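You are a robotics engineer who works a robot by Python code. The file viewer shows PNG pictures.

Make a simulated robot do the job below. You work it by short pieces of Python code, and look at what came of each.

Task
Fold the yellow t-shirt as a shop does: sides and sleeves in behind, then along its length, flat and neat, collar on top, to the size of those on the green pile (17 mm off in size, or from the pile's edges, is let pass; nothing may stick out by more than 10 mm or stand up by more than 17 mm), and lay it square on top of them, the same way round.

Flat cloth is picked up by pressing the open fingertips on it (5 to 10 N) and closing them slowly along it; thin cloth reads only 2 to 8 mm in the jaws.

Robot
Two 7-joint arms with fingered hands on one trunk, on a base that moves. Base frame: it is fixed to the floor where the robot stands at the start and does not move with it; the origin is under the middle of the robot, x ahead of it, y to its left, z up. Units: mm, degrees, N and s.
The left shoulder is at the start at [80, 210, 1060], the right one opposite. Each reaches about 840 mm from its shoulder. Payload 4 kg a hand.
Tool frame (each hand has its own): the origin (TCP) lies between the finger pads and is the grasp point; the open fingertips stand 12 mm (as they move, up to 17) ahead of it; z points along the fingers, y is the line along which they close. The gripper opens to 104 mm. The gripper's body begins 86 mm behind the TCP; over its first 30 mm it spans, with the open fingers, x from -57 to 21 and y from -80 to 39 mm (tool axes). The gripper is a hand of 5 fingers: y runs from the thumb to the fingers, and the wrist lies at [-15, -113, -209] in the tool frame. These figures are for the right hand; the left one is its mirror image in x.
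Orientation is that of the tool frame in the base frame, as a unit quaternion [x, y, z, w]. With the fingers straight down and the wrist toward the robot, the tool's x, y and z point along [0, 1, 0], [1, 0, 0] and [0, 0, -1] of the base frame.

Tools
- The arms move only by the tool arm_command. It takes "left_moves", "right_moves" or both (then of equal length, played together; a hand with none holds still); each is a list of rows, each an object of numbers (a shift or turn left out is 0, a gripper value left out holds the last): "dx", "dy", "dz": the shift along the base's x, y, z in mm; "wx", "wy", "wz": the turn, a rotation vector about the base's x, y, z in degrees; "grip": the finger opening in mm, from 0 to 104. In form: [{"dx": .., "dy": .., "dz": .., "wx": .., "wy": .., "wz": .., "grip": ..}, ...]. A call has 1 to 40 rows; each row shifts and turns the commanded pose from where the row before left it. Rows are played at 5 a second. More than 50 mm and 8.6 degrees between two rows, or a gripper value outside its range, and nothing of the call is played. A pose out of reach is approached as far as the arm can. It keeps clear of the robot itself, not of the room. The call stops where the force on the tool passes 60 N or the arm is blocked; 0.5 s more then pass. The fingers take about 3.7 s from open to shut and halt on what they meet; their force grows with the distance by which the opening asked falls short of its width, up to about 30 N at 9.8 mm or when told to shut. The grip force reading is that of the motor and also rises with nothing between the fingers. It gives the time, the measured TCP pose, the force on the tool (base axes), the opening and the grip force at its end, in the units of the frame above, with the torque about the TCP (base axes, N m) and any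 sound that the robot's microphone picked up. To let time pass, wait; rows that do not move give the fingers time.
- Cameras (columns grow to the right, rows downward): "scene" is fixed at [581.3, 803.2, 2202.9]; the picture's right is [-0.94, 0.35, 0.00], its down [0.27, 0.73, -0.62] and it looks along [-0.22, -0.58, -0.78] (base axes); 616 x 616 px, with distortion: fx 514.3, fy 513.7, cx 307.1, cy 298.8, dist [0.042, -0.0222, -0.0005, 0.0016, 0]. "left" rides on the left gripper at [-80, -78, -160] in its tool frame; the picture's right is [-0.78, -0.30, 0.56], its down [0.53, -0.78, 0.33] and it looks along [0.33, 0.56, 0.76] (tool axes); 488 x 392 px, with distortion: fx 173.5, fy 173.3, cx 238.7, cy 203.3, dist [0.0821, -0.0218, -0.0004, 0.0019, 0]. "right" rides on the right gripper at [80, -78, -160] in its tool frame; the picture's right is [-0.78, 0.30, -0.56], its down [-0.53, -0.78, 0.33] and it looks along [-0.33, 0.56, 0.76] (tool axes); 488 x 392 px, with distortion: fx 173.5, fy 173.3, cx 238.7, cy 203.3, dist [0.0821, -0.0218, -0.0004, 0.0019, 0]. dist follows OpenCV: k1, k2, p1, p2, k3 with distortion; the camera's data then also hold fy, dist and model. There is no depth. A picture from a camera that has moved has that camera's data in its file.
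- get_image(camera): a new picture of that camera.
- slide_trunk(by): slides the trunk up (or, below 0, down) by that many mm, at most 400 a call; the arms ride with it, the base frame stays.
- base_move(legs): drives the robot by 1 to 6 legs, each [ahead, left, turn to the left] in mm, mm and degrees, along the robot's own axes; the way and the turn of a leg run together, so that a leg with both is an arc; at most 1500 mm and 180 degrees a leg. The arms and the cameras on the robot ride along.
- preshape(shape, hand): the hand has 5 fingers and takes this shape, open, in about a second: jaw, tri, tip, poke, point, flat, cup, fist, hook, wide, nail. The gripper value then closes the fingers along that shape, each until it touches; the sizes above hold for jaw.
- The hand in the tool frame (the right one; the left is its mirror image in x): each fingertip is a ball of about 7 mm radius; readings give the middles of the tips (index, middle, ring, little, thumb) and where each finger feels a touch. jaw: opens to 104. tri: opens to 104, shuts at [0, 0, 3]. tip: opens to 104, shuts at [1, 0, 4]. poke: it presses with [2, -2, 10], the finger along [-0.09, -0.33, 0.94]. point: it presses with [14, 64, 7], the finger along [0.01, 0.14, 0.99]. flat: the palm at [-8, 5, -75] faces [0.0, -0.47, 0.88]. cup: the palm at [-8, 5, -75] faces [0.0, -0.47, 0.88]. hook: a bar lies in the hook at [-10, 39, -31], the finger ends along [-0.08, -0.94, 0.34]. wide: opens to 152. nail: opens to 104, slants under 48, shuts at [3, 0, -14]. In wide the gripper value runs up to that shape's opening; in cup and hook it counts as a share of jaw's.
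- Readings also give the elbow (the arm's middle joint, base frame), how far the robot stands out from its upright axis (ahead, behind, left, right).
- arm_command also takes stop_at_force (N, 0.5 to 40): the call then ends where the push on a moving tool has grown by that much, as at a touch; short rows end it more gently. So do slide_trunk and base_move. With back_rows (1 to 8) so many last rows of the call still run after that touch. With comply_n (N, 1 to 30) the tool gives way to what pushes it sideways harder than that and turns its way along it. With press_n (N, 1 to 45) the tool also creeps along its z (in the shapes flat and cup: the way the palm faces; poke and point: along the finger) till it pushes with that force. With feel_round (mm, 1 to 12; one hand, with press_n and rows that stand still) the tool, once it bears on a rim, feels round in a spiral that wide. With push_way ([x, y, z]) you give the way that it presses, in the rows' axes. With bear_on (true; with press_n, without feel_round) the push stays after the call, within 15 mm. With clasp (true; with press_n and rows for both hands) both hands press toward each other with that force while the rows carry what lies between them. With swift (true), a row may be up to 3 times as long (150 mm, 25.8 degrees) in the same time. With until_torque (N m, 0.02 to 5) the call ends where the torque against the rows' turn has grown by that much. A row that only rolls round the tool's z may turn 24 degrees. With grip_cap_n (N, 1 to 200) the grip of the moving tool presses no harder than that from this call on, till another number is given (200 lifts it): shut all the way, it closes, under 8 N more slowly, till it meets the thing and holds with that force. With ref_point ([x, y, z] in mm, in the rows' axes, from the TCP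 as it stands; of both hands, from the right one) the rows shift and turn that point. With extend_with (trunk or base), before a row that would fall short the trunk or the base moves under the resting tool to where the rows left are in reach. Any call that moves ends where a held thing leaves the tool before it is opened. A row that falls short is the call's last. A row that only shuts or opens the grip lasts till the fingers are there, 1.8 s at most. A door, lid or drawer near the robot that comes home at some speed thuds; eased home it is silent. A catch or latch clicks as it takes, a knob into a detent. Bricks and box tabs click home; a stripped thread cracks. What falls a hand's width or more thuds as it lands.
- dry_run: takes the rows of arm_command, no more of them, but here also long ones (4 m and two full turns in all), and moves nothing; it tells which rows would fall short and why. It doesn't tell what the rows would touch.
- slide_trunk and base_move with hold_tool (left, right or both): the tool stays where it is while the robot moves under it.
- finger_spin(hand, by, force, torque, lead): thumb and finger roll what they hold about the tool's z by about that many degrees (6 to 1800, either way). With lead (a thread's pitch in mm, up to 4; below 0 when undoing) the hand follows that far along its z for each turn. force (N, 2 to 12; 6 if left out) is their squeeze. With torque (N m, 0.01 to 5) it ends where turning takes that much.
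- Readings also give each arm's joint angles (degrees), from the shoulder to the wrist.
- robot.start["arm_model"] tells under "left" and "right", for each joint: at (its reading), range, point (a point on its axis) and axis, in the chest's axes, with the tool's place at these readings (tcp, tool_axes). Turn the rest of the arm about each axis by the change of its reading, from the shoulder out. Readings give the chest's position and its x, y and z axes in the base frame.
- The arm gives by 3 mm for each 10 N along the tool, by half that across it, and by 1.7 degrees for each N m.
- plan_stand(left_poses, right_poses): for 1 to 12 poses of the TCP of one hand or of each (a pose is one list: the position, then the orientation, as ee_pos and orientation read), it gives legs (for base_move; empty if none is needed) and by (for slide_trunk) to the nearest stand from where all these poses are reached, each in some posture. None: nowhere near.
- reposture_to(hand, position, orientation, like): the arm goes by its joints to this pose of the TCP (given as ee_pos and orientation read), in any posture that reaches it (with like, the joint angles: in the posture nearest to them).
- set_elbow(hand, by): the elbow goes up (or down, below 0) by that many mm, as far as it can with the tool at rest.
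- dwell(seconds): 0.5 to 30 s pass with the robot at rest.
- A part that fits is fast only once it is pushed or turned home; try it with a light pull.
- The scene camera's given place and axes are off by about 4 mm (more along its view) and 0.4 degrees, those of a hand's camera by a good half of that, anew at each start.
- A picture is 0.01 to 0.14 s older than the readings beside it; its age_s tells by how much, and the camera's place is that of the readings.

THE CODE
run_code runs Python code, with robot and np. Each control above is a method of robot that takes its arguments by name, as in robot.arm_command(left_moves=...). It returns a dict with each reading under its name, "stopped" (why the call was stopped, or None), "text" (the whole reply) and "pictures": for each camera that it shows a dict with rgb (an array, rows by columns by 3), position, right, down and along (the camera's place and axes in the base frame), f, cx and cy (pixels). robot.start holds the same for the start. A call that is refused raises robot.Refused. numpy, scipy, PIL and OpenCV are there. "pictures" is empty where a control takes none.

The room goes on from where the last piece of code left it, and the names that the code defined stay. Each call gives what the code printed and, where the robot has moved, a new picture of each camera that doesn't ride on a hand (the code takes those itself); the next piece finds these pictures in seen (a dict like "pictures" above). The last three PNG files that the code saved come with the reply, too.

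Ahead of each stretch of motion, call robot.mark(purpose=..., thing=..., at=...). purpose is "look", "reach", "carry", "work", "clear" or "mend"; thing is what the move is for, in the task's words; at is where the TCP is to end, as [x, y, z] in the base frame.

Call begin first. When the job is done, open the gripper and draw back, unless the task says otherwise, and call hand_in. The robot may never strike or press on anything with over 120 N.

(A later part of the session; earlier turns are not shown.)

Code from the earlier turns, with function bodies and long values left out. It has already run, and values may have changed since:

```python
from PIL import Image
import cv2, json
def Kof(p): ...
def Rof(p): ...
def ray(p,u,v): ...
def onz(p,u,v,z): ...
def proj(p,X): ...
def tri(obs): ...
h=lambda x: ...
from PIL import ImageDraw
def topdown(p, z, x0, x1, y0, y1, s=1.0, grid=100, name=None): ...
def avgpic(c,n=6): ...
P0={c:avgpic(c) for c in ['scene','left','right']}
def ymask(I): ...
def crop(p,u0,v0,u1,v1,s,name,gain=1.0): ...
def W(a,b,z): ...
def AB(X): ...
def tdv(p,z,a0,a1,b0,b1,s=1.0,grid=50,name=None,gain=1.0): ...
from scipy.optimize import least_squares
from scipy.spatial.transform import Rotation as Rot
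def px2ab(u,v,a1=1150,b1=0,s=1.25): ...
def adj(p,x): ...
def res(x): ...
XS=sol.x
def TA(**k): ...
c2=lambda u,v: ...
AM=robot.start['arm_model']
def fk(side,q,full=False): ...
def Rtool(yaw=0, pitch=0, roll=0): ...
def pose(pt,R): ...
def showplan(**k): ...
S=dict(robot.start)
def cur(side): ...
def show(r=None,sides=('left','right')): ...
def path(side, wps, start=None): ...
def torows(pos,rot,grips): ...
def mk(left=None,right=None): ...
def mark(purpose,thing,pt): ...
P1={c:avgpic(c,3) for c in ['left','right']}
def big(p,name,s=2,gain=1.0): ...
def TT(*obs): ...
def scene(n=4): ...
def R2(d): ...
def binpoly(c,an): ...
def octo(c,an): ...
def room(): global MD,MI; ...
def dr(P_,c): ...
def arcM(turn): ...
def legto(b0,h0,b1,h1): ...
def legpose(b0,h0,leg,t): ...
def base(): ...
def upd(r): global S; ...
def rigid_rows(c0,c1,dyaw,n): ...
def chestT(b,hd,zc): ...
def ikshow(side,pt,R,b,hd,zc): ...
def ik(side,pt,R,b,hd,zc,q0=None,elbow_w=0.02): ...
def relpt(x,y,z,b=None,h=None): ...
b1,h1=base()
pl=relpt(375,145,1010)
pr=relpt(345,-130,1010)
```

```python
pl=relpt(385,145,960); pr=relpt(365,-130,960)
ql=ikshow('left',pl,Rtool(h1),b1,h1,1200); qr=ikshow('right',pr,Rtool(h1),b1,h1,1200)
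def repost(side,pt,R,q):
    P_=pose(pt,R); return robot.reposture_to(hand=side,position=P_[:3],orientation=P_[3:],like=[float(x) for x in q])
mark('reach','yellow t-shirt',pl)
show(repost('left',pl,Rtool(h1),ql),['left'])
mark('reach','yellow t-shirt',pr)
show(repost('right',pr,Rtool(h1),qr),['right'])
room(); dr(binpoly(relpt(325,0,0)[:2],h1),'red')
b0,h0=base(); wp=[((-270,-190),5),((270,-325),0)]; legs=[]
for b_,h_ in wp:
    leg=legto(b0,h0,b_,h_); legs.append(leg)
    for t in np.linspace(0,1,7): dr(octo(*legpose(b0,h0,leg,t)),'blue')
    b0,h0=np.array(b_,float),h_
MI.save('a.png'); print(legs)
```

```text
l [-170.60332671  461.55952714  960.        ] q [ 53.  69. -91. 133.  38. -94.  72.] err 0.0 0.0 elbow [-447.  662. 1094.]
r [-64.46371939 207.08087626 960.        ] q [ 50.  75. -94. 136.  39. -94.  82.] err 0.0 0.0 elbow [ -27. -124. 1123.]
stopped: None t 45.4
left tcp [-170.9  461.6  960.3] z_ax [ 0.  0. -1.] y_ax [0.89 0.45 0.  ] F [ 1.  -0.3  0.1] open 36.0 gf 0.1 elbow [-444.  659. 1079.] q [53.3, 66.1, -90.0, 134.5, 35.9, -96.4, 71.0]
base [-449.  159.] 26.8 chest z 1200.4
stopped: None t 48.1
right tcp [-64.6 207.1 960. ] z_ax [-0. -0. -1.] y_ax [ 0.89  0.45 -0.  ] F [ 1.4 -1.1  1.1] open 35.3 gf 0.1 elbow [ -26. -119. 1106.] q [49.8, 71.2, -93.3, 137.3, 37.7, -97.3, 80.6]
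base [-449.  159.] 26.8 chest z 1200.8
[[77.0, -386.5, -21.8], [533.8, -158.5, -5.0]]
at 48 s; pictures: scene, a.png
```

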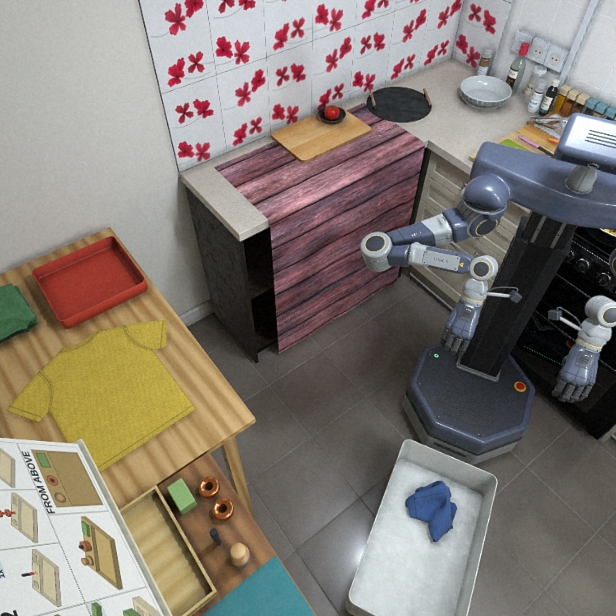

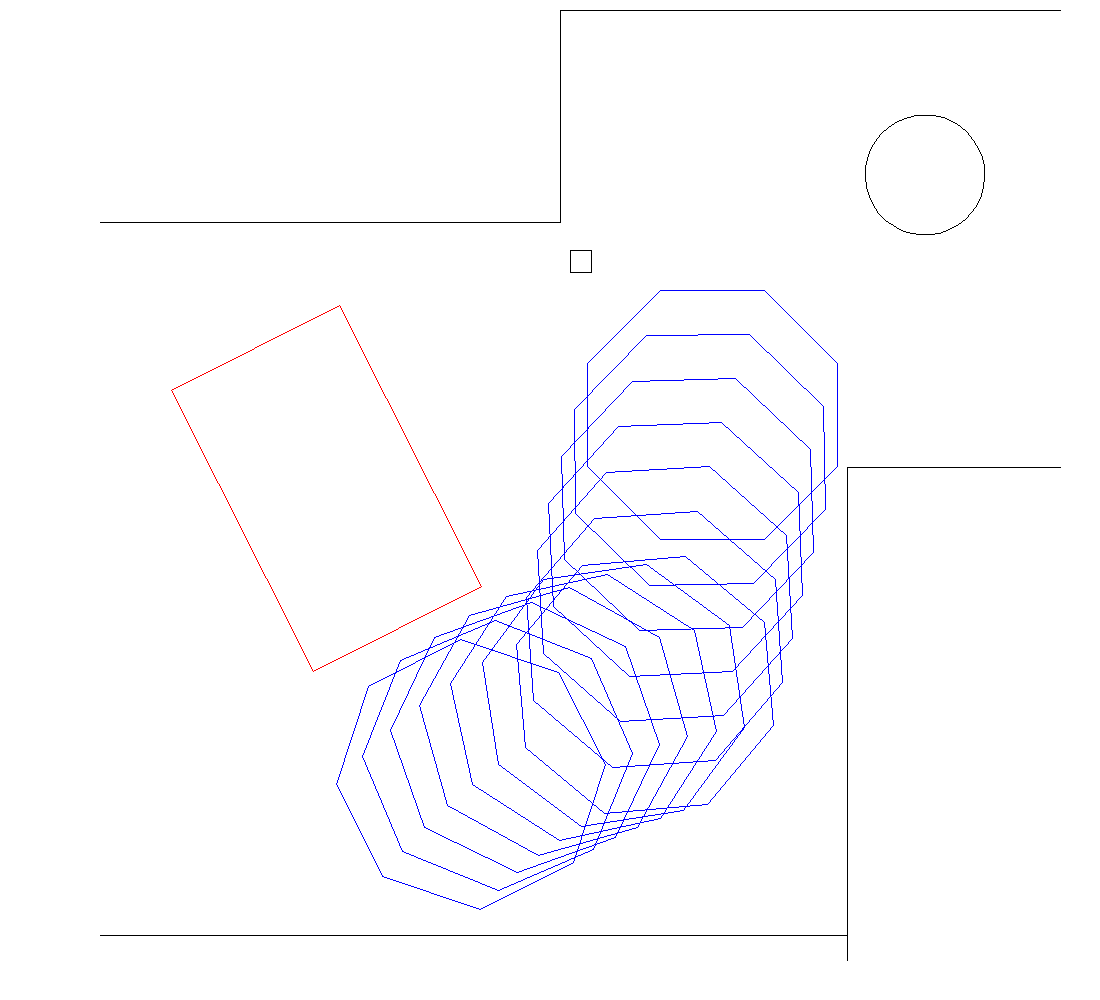

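```python
b0,h0=base(); wp=[((-270,-185),5),((268,-305),0)]; legs=[]
for b_,h_ in wp:
    legs.append(legto(b0,h0,b_,h_)); b0,h0=np.array(b_,float),h_
mark('reach','yellow t-shirt',(633,-435,960))
show(robot.base_move(legs=legs))
P3={c:avgpic(c,4) for c in('left','right')}; P3['sc']=scene()
big(P3['left'],'a.png',2,1.2);big(P3['right'],'b.png',2,1.5)
```

```text
stopped: None t 53.8
left tcp [ 663.2 -170.6  960.9] z_ax [ 0. -0. -1.] y_ax [ 1.   -0.01  0.  ] F [ 1.2 -0.8 -1.7] open 36.0 gf 0.1 elbow [ 512.  129. 1079.] q [53.4, 66.0, -90.1, 134.6, 35.7, -96.5, 71.1]
right tcp [ 641.7 -445.6  960.4] z_ax [ 0. -0. -1.] y_ax [ 1.   -0.01  0.  ] F [ 0.1 -0.8  0.4] open 35.3 gf 0.2 elbow [ 527. -753. 1105.] q [49.8, 71.2, -93.7, 137.6, 37.0, -97.3, 80.8]
base [ 281. -312.] -0.1 chest z 1200.8
at 54 s; pictures: scene, a.png, b.png
```

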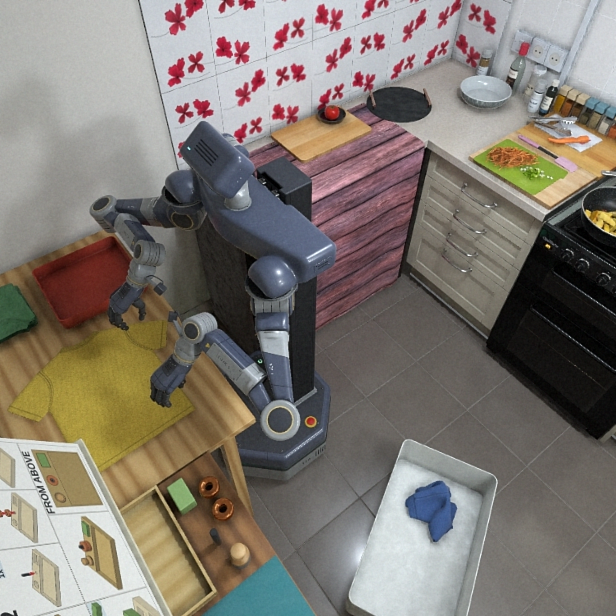

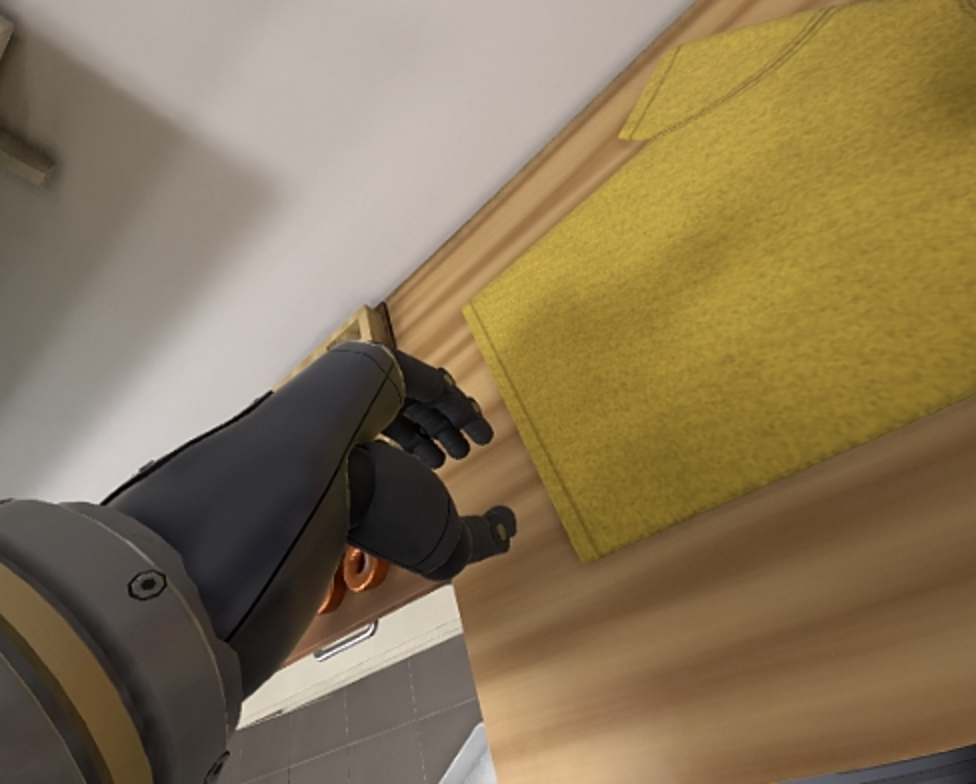

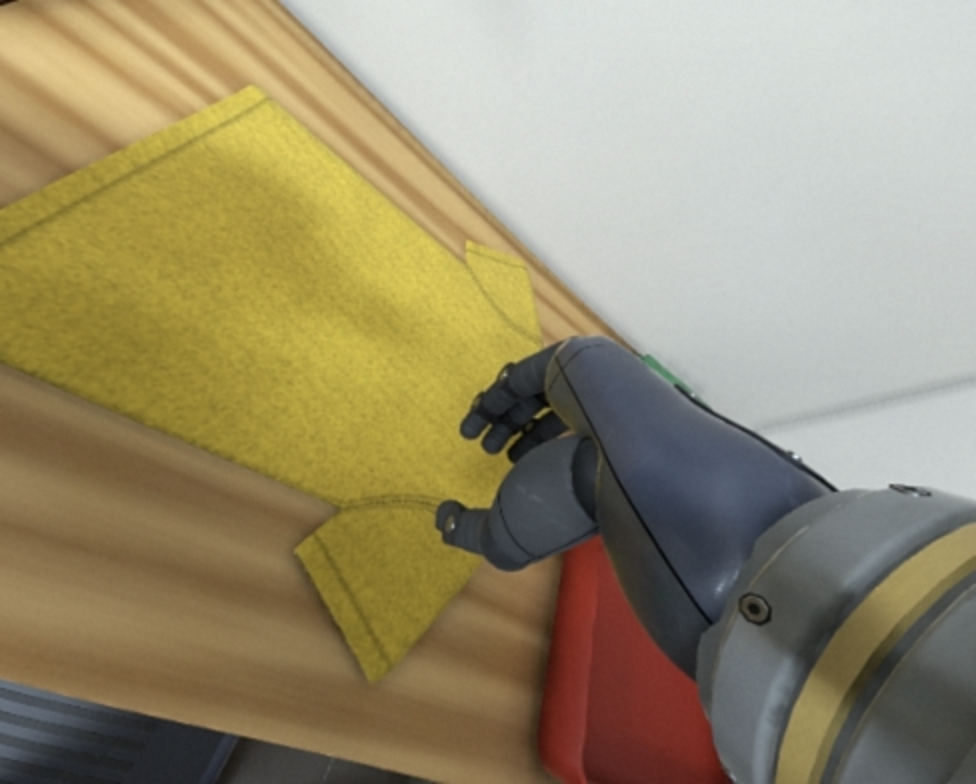

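```python
tdv(P3['left'],835,480,1090,-680,-80,1.8,name='a.png',gain=1.3)
tdv(P3['right'],835,480,1090,-680,-80,1.8,name='b.png',gain=1.5)
for z in range(826,846,2):
    A=ymask(tdv(P3['left'],z,560,1080,-420,-100,1,grid=0)); B=ymask(tdv(P3['right'],z,560,1080,-420,-100,1,grid=0))
    A=A[:380];B=B[:380]
    A=cv2.GaussianBlur(A,(0,0),3);B=cv2.GaussianBlur(B,(0,0),3)
    A=(A-A.mean())/A.std();B=(B-B.mean())/B.std()
    print(z,(A*B).mean())
```

```text
826 0.98850214
828 0.99060065
830 0.9922371
832 0.99353015
834 0.9943195
836 0.99466604
838 0.9946064
840 0.99403167
842 0.9930429
844 0.9917361
at 54 s; pictures: a.png, b.png
```

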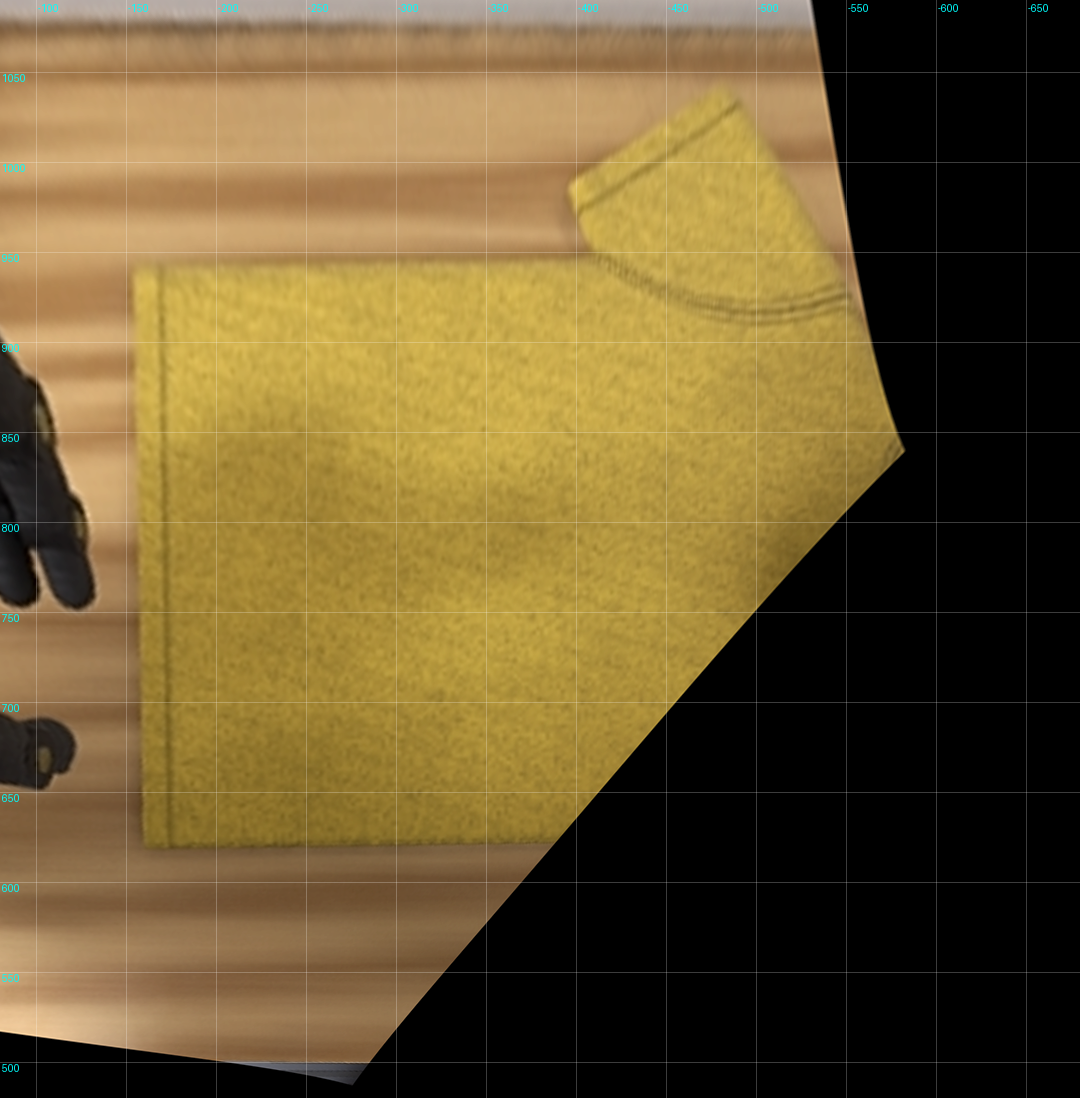

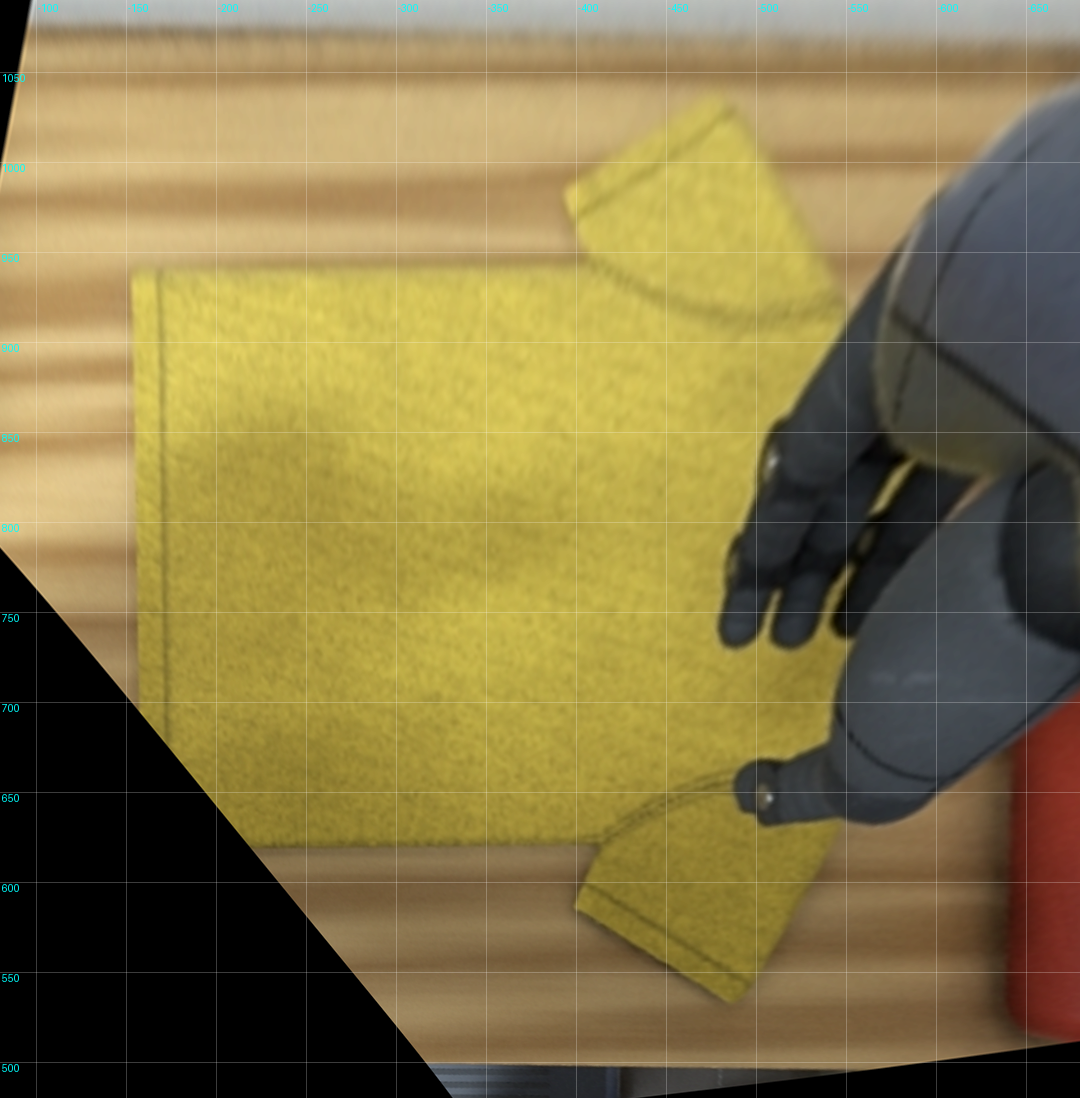

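```python
print(S['left_fingertips'],S['right_fingertips'])
def dirv(y): return np.array([np.cos(np.radians(y)),np.sin(np.radians(y)),0])
G0=34
yl,yr=-52,5
thL=np.array([619.5,-159,0])+11*dirv(yl); thR=np.array([533,-486,0])+11*dirv(13)
tL=thL+(G0/2+7)*dirv(yl); tR=thR+(G0/2+7)*dirv(yr)
print(tL,tR)
k=mk(left=[(7,tL+[0,0,885],Rtool(yl,1),G0),(3,tL+[0,0,853],None)],right=[(7,tR+[0,0,885],Rtool(yr,1),G0),(3,tR+[0,0,853],None)])
d=robot.dry_run(**k)['text']; print(d)
ikshow('left',tL+[0,0,846],Rtool(yl,1),*base(),1200);ikshow('right',tR+[0,0,846],Rtool(yr,1),*base(),1200);ikshow('left',(735,-195,856),Rtool(45,1),*base(),1200)
```

```text
[[-5.9, 23.9, 4.0], [11.3, 25.0, 4.0], [27.5, 26.7, 1.5], [43.3, 27.0, -12.3], [0.2, -26.2, 2.7]] [[5.6, 25.1, 4.0], [-11.7, 25.5, 4.9], [-28.0, 25.7, 0.5], [-42.3, 28.9, -12.1], [0.2, -26.1, 2.7]]
[ 641.04815164 -186.58037638    0.        ] [ 567.62674347 -481.43380058    0.        ]
left_moves 10 max step 12.7 7.4
right_moves 10 max step 22.1 0.8
right hand would fall short: row 3, 4, 5, 6 (row 3: the arm would meet the robot's body; short by 13.0 mm and 1.0 degrees; another posture of the arm reaches the last pose; with extend_with the robot looks for a place from which the rows are in reach)
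left fingertips at the last pose, as now bent (base frame): [[685.0, -2.0, 849.0], [696.0, 11.0, 849.0], [706.0, 25.0, 852.0], [715.0, 37.0, 865.0], [648.0, 31.0, 849.0]]
right fingertips at the last pose, as now bent (base frame): [[709.0, -272.0, 849.0], [715.0, -288.0, 849.0], [722.0, -303.0, 853.0], [730.0, -316.0, 865.0], [664.0, -297.0, 849.0]]
l [ 641.04815164 -186.58037638  846.        ] q [  76.   60. -114.  120.   53.  -49.   -1.] err 0.0 0.0 elbow [ 405.  159. 1057.]
r [ 567.62674347 -481.43380058  846.        ] q [  84.   63. -144.  138.   -6.  -70.   77.] err 0.1 0.1 elbow [ 375. -796. 1079.]
l (735, -195, 856) q [  20.   81. -112.  100.   48.  -96.  133.] err 0.0 0.0 elbow [ 632.   18. 1160.]
at 54 s; pictures: scene
```

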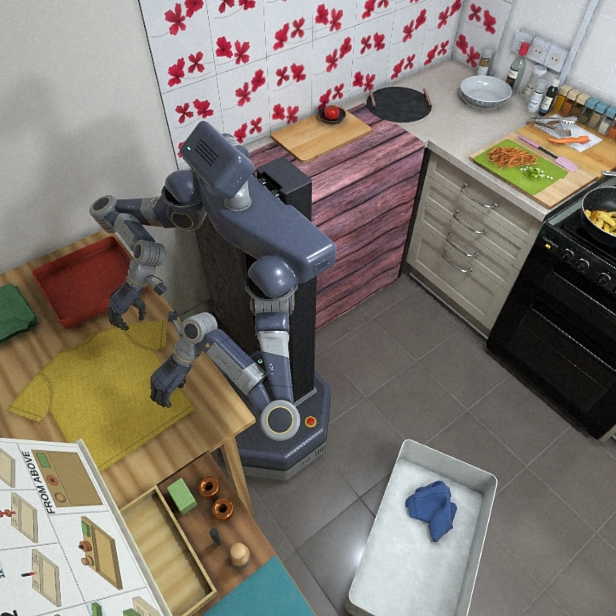

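```python
yr=10; tR=thR+(G0/2+7)*dirv(yr)
k=mk(left=[(7,tL+[0,0,885],Rtool(yl,1),G0),(3,tL+[0,0,853],None)],right=[(5,(612,-472,884),Rtool(yr,1),G0),(3,tR+[6,0,862],None),(2,tR+[0,0,853],None)])
d=robot.dry_run(**k)['text']; print(d)
if d.startswith('every'):
    mark('reach','yellow t-shirt',tR+[0,0,847])
    show(robot.arm_command(**k))
    show(robot.arm_command(left_moves=[{}]*5,right_moves=[{}]*5,press_n=7))
    print(S.get('left_touch'),S.get('right_touch'),S['left_fingertips'],S['right_fingertips'])
    Q={c:avgpic(c,2) for c in('left','right')}
    big(Q['left'],'a.png',2,1.4);big(Q['right'],'b.png',2,1.4)
```

```text
left_moves 10 max step 12.7 7.4
right_moves 10 max step 20.7 2.1
every row is in reach
left fingertips at the last pose, as now bent (base frame): [[685.0, -2.0, 849.0], [696.0, 11.0, 849.0], [706.0, 25.0, 852.0], [715.0, 37.0, 865.0], [648.0, 31.0, 849.0]]
right fingertips at the last pose, as now bent (base frame): [[706.0, -268.0, 849.0], [714.0, -283.0, 849.0], [723.0, -298.0, 853.0], [731.0, -310.0, 865.0], [664.0, -297.0, 849.0]]
stopped: None t 56.3
left tcp [ 642.4 -187.2  852.5] z_ax [ 0.01 -0.01 -1.  ] y_ax [ 0.61 -0.79  0.01] F [-0.5 -1.3 -0.4] open 34.9 gf 0.0 elbow [ 440.  174. 1110.] q [71.4, 70.5, -117.4, 121.4, 52.4, -41.3, 9.5]
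right tcp [ 569.  -478.8  853. ] z_ax [ 0.02  0.01 -1.  ] y_ax [0.98 0.18 0.02] F [-0.4  0.4  1.2] open 34.6 gf 0.0 elbow [ 387. -805. 1102.] q [81.9, 67.7, -143.9, 139.7, -4.0, -65.7, 76.8]
base [ 281. -313.] -0.1 chest z 1200.8
stopped: None t 57.7
left tcp [ 642.5 -187.4  840. ] z_ax [ 0.01 -0.01 -1.  ] y_ax [ 0.61 -0.79  0.01] F [-0.6 -0.3  1.2] open 34.9 gf 0.0 elbow [ 439.  172. 1102.] q [71.6, 68.9, -119.2, 119.9, 50.7, -40.1, 9.0]
right tcp [ 568.6 -479.5  846.4] z_ax [ 0.02  0.   -1.  ] y_ax [0.98 0.18 0.02] F [-0.2 -0.5  1. ] open 34.6 gf 0.0 elbow [ 386. -804. 1100.] q [82.3, 67.3, -145.1, 138.7, -5.4, -64.9, 77.2]
base [ 281. -313.] -0.1 chest z 1200.7
None None [[-5.9, 23.9, 4.0], [10.6, 24.0, 2.2], [28.3, 24.6, 0.6], [41.9, 27.0, -11.8], [-0.8, -25.0, 3.5]] [[5.9, 23.9, 4.9], [-11.2, 25.2, 3.9], [-28.2, 25.5, 0.0], [-42.6, 27.2, -12.6], [-0.2, -24.1, 3.2]]
at 58 s; pictures: scene, a.png, b.png
```

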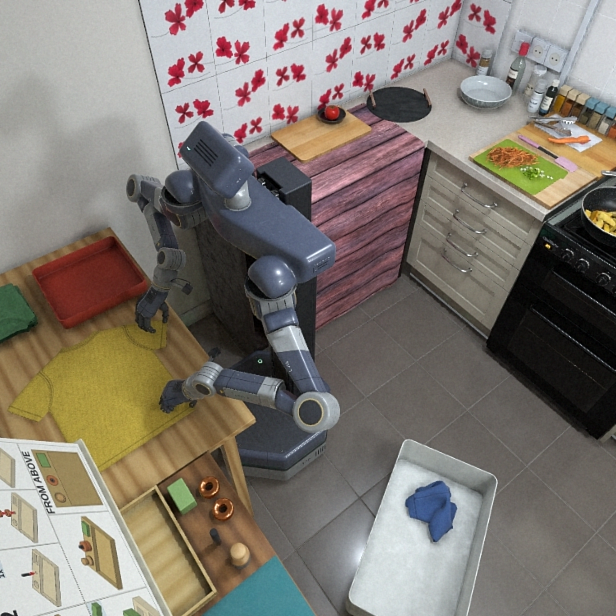

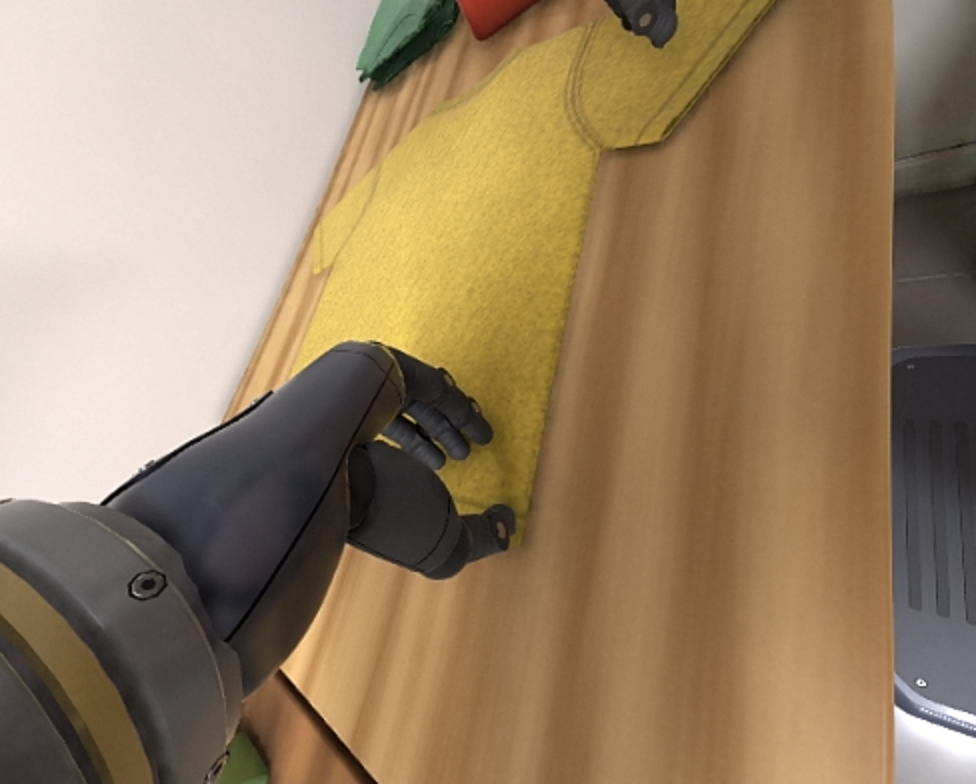

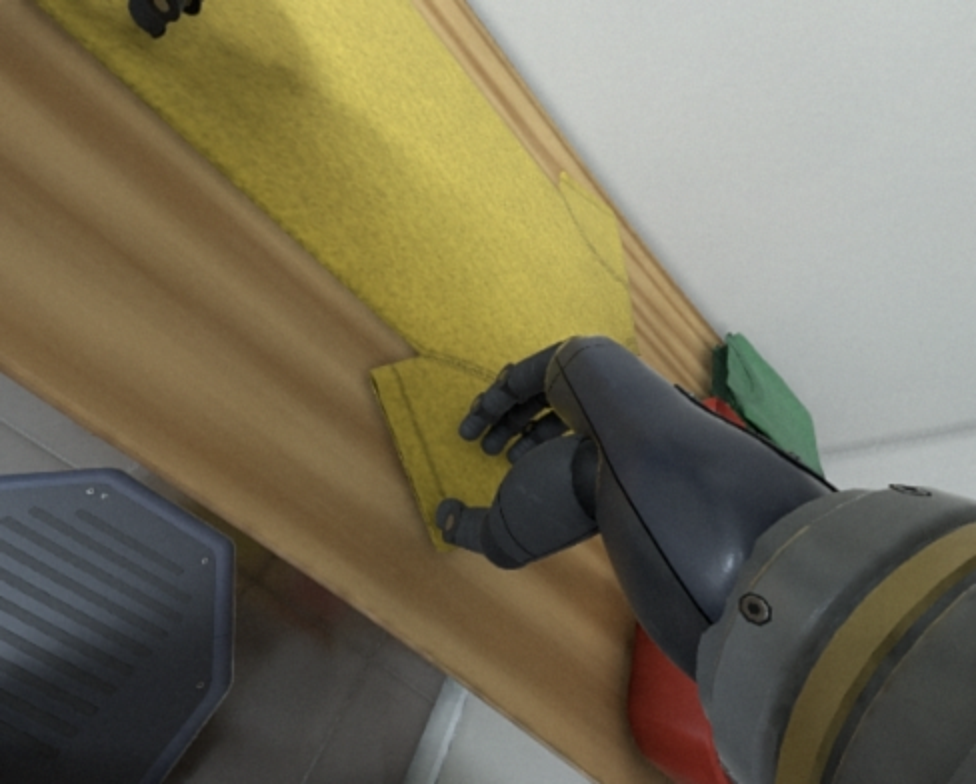

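```python
mark('reach','yellow t-shirt',tR+[0,0,840])
show(robot.arm_command(left_moves=[{}]*8,right_moves=[{}]*8,press_n=7))
print(S.get('left_touch'),S.get('right_touch'),S['left_fingertips'],S['right_fingertips']); print(S['text'][:200])
```

```text
stopped: None t 59.8
left tcp [ 642.3 -187.6  833. ] z_ax [ 0.01 -0.01 -1.  ] y_ax [ 0.61 -0.79  0.02] F [-0.3 -0.   4.6] open 34.2 gf 0.1 elbow [ 436.  171. 1098.] q [72.0, 68.0, -120.3, 118.9, 49.9, -39.0, 8.4]
right tcp [ 569.8 -478.8  833.9] z_ax [ 0.02  0.   -1.  ] y_ax [0.98 0.18 0.02] F [-0.6 -1.9  4.7] open 35.3 gf 0.1 elbow [ 386. -802. 1094.] q [82.4, 66.0, -146.4, 136.3, -6.9, -63.6, 77.6]
base [ 281. -313.] -0.1 chest z 1200.8
None None [[-5.9, 23.9, 4.0], [10.8, 24.1, 3.8], [28.3, 24.6, 0.6], [41.9, 27.0, -11.8], [-0.8, -25.0, 3.5]] [[5.9, 23.9, 4.9], [-11.2, 25.2, 3.9], [-28.2, 25.5, 0.0], [-42.6, 27.2, -12.6], [-0.2, -24.1, 3.2]]
time: 59.8
left_ee_pos: [669.0, 15.4, 833.0]
left_orientation: [0.885, 0.466, 0.005, 0.007]
left_wrist_force: [-0.3, -0.1, 4.6]
left_mean force: [0.01, -0.33, 2.41]
left_moment: [0.41, -0.21, -0.1]
le
at 60 s; pictures: scene
```

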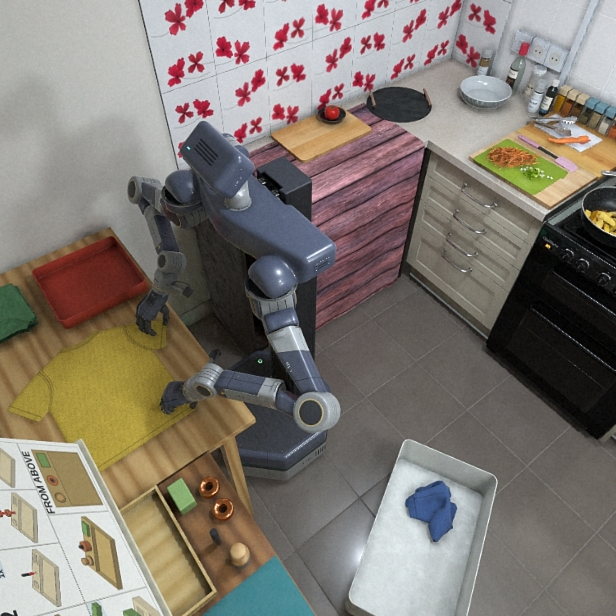

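```python
Q={c:avgpic(c,3) for c in('left','right')}
crop(Q['left'],170,160,310,300,7,'a.png',1.6);crop(Q['right'],170,160,310,300,7,'b.png',1.8)
print('hem corner',TT((P3['left'],584,563),(Q['left'],520,547),(P0['right'],79,238)))
print('underarm',TT((P3['right'],294,550),(Q['right'],371,370),(Q['left'],663,140)))
print('armpit',TT((P3['right'],338,510),(Q['right'],417,356),(Q['left'],600,150)))
```

```text
hem corner (array([ 619., -157.,  829.]), [2.4, 4.1, 3.8])
underarm (array([ 585., -401.,  822.]), [1.9, 1.6, 1.1])
armpit (array([ 621., -415.,  819.]), [1.4, 5.3, 4.3])
at 60 s; pictures: a.png, b.png
```

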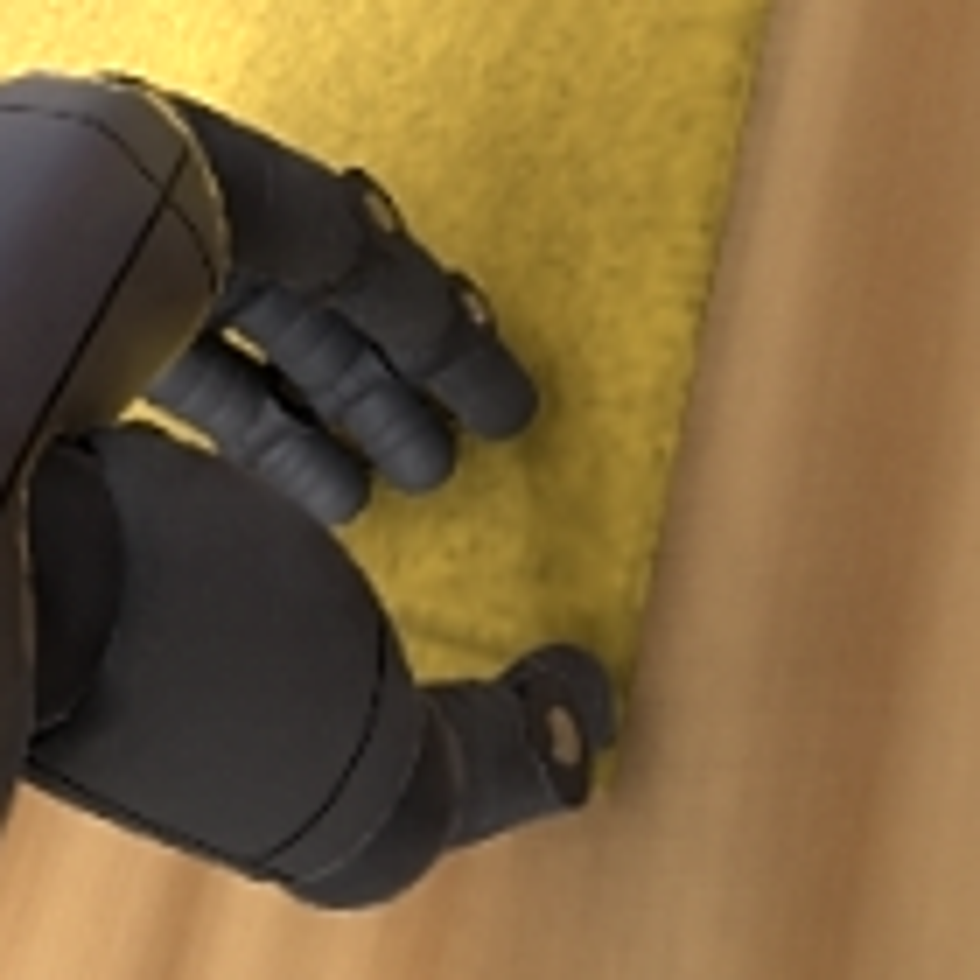

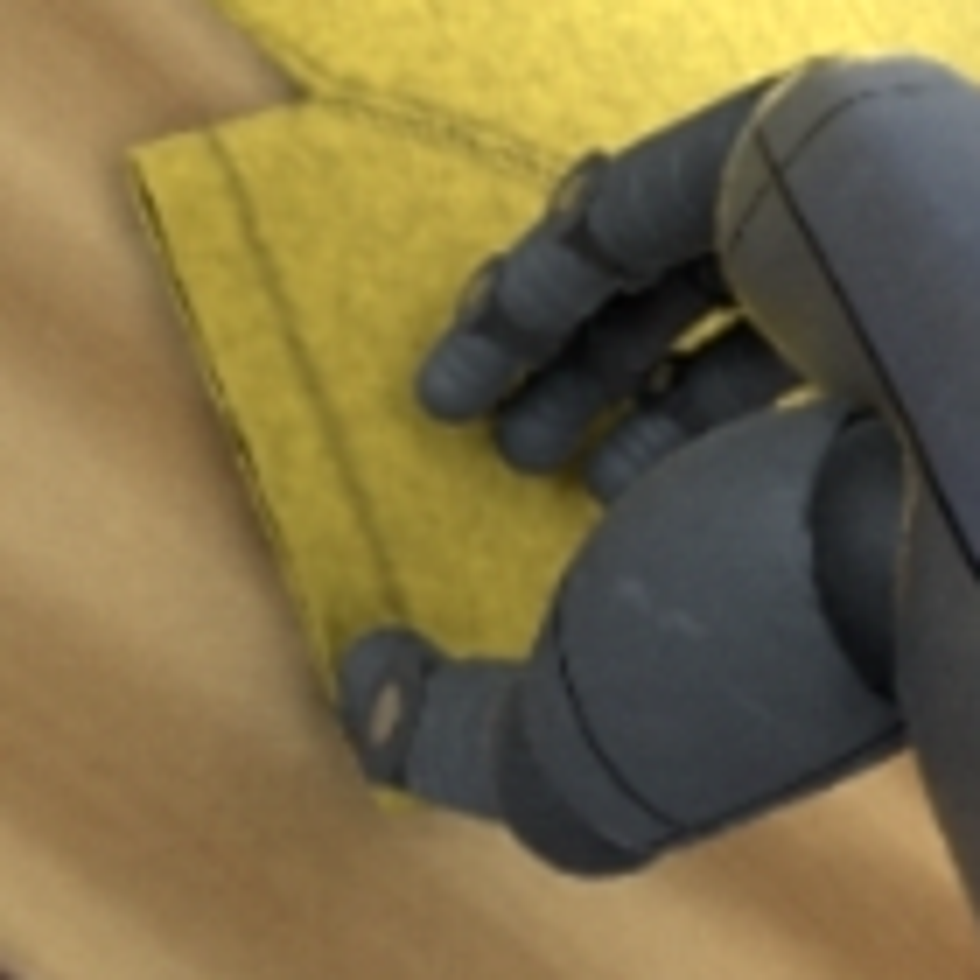

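```python
from scipy.ndimage import map_coordinates
CAMP={'left':np.array([-80,-78,-160.]),'right':np.array([80,-78,-160.])}
def adjc(p,x):
    # x: shift and turn in the camera's own axes
    q=dict(p); R=Rof(p).T; q['position']=p['position']+R@x[:3]
    Rn=R@Rot.from_rotvec(np.radians(x[3:6])).as_matrix()
    q['right'],q['down'],q['along']=Rn.T
    return q
views=[('left',P0['left']),('right',P0['right']),('scene',P0['scene']),('left',P3['left']),('right',P3['right']),('left',Q['left']),('right',Q['right']),('right',P1['right'])]
V0=np.array([[619.5,-159],[946,-152],[950,-410],[995,-397],[1052,-484],[850,-590],[725,-590],[533,-487],[585,-400],[622,-416]],float)
EDG=[(0,1),(1,2),(3,4),(4,5),(6,7),(7,8),(9,0),(2,3),(8,9)]
def edgepts(p,A,B,z,rng=4.0):
    F=ymask(p['rgb']); F=cv2.GaussianBlur(F,(0,0),0.7); rgb=p['rgb'].astype(float)
    L=np.linalg.norm(B-A); out=[]; cen=np.array([780,-400.])
    for t in np.arange(8,L-8,5.0):
        X=A+(B-A)*t/L; e=(B-A)/L; n=np.array([-e[1],e[0]])
        u=proj(p,[W(*X,z),W(*(X+e),z),W(*(X+n),z)])
        if u.min()<6 or u[:,0].max()>F.shape[1]-7 or u[:,1].max()>F.shape[0]-7: continue
        tv=u[1]-u[0]; tv/=np.linalg.norm(tv); nv=np.array([-tv[1],tv[0]]); nv*=np.sign(nv@(u[2]-u[0]))
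        s=np.arange(-rng-2,rng+2.01,0.25); pts=u[0]+s[:,None]*nv
        f=map_coordinates(F,[pts[:,1],pts[:,0]],order=1)
        a_,b_=f[:6].mean(),f[-6:].mean()
        if abs(a_-b_)<0.2: continue
        wood=pts[-3] if a_>b_ else pts[2]; c=rgb[int(round(wood[1])),int(round(wood[0]))]
        if not(c[0]>c[1]*1.12 and c[1]>c[2]*1.15): continue
        m=(a_+b_)/2; i=np.where(np.diff(np.sign(f-m))!=0)[0]
        if len(i)!=1: continue
        i=i[0]; ss=s[i]+0.25*(m-f[i])/(f[i+1]-f[i]); out.append(u[0]+ss*nv)
    return np.array(out).reshape(-1,2)
def unpack(x): return {'left':x[0:6],'right':x[6:12],'scene':x[12:18]},x[18],x[19:].reshape(-1,2)
def rays(p,uv):
    n=cv2.undistortPointsIter(uv.reshape(-1,1,2),Kof(p),np.array(p['dist']),None,None,(3,100,1e-9))[:,0]
    return np.c_[n,np.ones(len(n))]
x=np.r_[np.zeros(18),826,V0.ravel()]
x[12:15]=Rof(P0['scene'])@XS[:3]; x[15:18]=Rof(P0['scene'])@XS[3:]
for it in range(4):
    C,z,V=unpack(x); obs=[]
    for vi,(c,p_) in enumerate(views):
        q=adjc(p_,C[c])
        for (i,j) in EDG:
            e=edgepts(q,V[i],V[j],z,rng=4 if it<2 else 2.5)
            if len(e)>2: obs.append((vi,i,j,rays(p_,e)))
    def resid(x,det=False):
        C,z,V=unpack(x); r=[]; qs=[adjc(p_,C[c]) for c,p_ in views]
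        for vi,i,j,d in obs:
            q=qs[vi]; R=Rof(q); A=R@(W(*V[i],z)-q['position']); B=R@(W(*V[j],z)-q['position'])
            n=np.cross(A,B); n/=np.linalg.norm(n[:2]); r.append((d@n)*q['f']/np.sqrt(max(len(d),6)/6)/0.4)
        if det: return r
        return np.r_[np.concatenate(r),C['left'][:3]/2.5,C['left'][3:]/.3,C['right'][:3]/2.5,C['right'][3:]/.3,C['scene'][:3]/5,C['scene'][3:]/.5,(z-824)/2,(V-V0).ravel()/30]
    s=least_squares(resid,x,loss='soft_l1',f_scale=2.0); x=s.x
    C,z,V=unpack(x); print(it,len(obs),round(s.cost,1),round(z,1),{k:v.round(2).tolist() for k,v in C.items()})
print(V.round(1))
r=resid(x,True)
for vi in range(len(views)): print(vi,[(o[1],round(float(np.mean(rr)*0.4*np.sqrt(max(len(rr),6)/6)),2)) for o,rr in zip(obs,r) if o[0]==vi])
CAL=C; VS=V; ZC=z
```

```text
0 46 72.5 823.8 {'left': [1.27, -1.27, 2.44, -0.25, -0.5, 0.09], 'right': [3.61, -1.19, 2.51, -0.12, -0.21, -0.09], 'scene': [1.37, -4.49, -4.77, 0.28, 0.25, -0.34]}
1 47 128.5 823.9 {'left': [0.63, -1.8, 2.7, -0.27, -0.4, 0.06], 'right': [4.28, -0.78, 3.18, -0.07, -0.21, -0.1], 'scene': [1.67, -2.21, -4.7, 0.4, 0.2, -0.42]}
2 47 111.5 823.9 {'left': [0.68, -1.58, 2.8, -0.21, -0.43, 0.11], 'right': [4.3, -0.78, 3.29, -0.06, -0.21, -0.08], 'scene': [1.22, -3.11, -4.69, 0.35, 0.22, -0.35]}
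3 48 111.9 823.9 {'left': [0.76, -1.48, 2.71, -0.19, -0.44, 0.13], 'right': [4.15, -0.73, 3.24, -0.07, -0.21, -0.07], 'scene': [1.26, -3.53, -4.88, 0.33, 0.23, -0.32]}
[[ 622.4 -154.5]
 [ 955.1 -148.6]
 [ 960.  -412.1]
 [ 999.1 -394.5]
 [1061.8 -490.9]
 [ 854.3 -598.4]
 [ 723.6 -593. ]
 [ 528.6 -502.8]
 [ 588.8 -402.4]
 [ 626.1 -418.5]]
0 [(0, 0.59), (1, -0.01), (3, 0.19), (4, 0.02), (6, 0.33), (7, -0.04), (9, -0.01), (8, 0.28)]
1 [(0, 0.02), (1, 0.14), (3, -0.14), (4, 0.01), (6, -0.04), (7, -0.01), (9, 0.01), (8, -0.04)]
2 [(0, -0.12), (1, -0.19), (3, 0.31), (4, -0.02), (6, 0.09), (7, 0.19), (9, -0.06), (2, -0.16), (8, 0.03)]
3 [(0, -0.15), (1, -0.03), (3, -0.38), (4, 0.09), (9, -0.11), (2, 0.05)]
4 [(0, -0.14), (1, 0.22), (3, -0.06), (4, -0.22), (6, -0.3), (7, 0.17), (9, 0.04), (2, 0.22), (8, -0.11)]
5 [(6, -0.19), (7, -0.25), (9, 0.21), (8, -0.13)]
6 [(4, 0.17), (7, -0.05), (9, -0.13), (8, 0.0)]
7 []
at 60 s; pictures: none, as the robot has not moved
```

```python
def pic(c,n=3): return adjc(avgpic(c,n),CAL[c])
def ov(I,V,a1,b1,s,col=(255,0,0),close=True):
    d=ImageDraw.Draw(I); pts=[((b1-v[1])*s,(a1-v[0])*s) for v in V]
    d.line(pts+pts[:1]*close,fill=col); return I
def mont(ims,name,cols=None):
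    cols=cols or len(ims); w,h_=ims[0].size; I=Image.new('RGB',(w*cols,h_*((len(ims)+cols-1)//cols)))
    for i,m in enumerate(ims): I.paste(m,((i%cols)*w,(i//cols)*h_))
    I.save(name)
mont([ov(tdv(adjc(p_,CAL[c]),ZC,490,1100,-660,-110,0.9,gain=1.4,grid=100),VS,1100,-110,0.9) for c,p_ in views[:6]],'a.png',3)
mont([ov(tdv(adjc(p_,CAL[c]),ZC,490,800,-660,-110,1.4,gain=1.4,grid=50),VS,800,-110,1.4) for c,p_ in [views[4],views[6],views[5],views[2]]],'b.png',2)
```

```text
at 60 s; pictures: a.png, b.png
```

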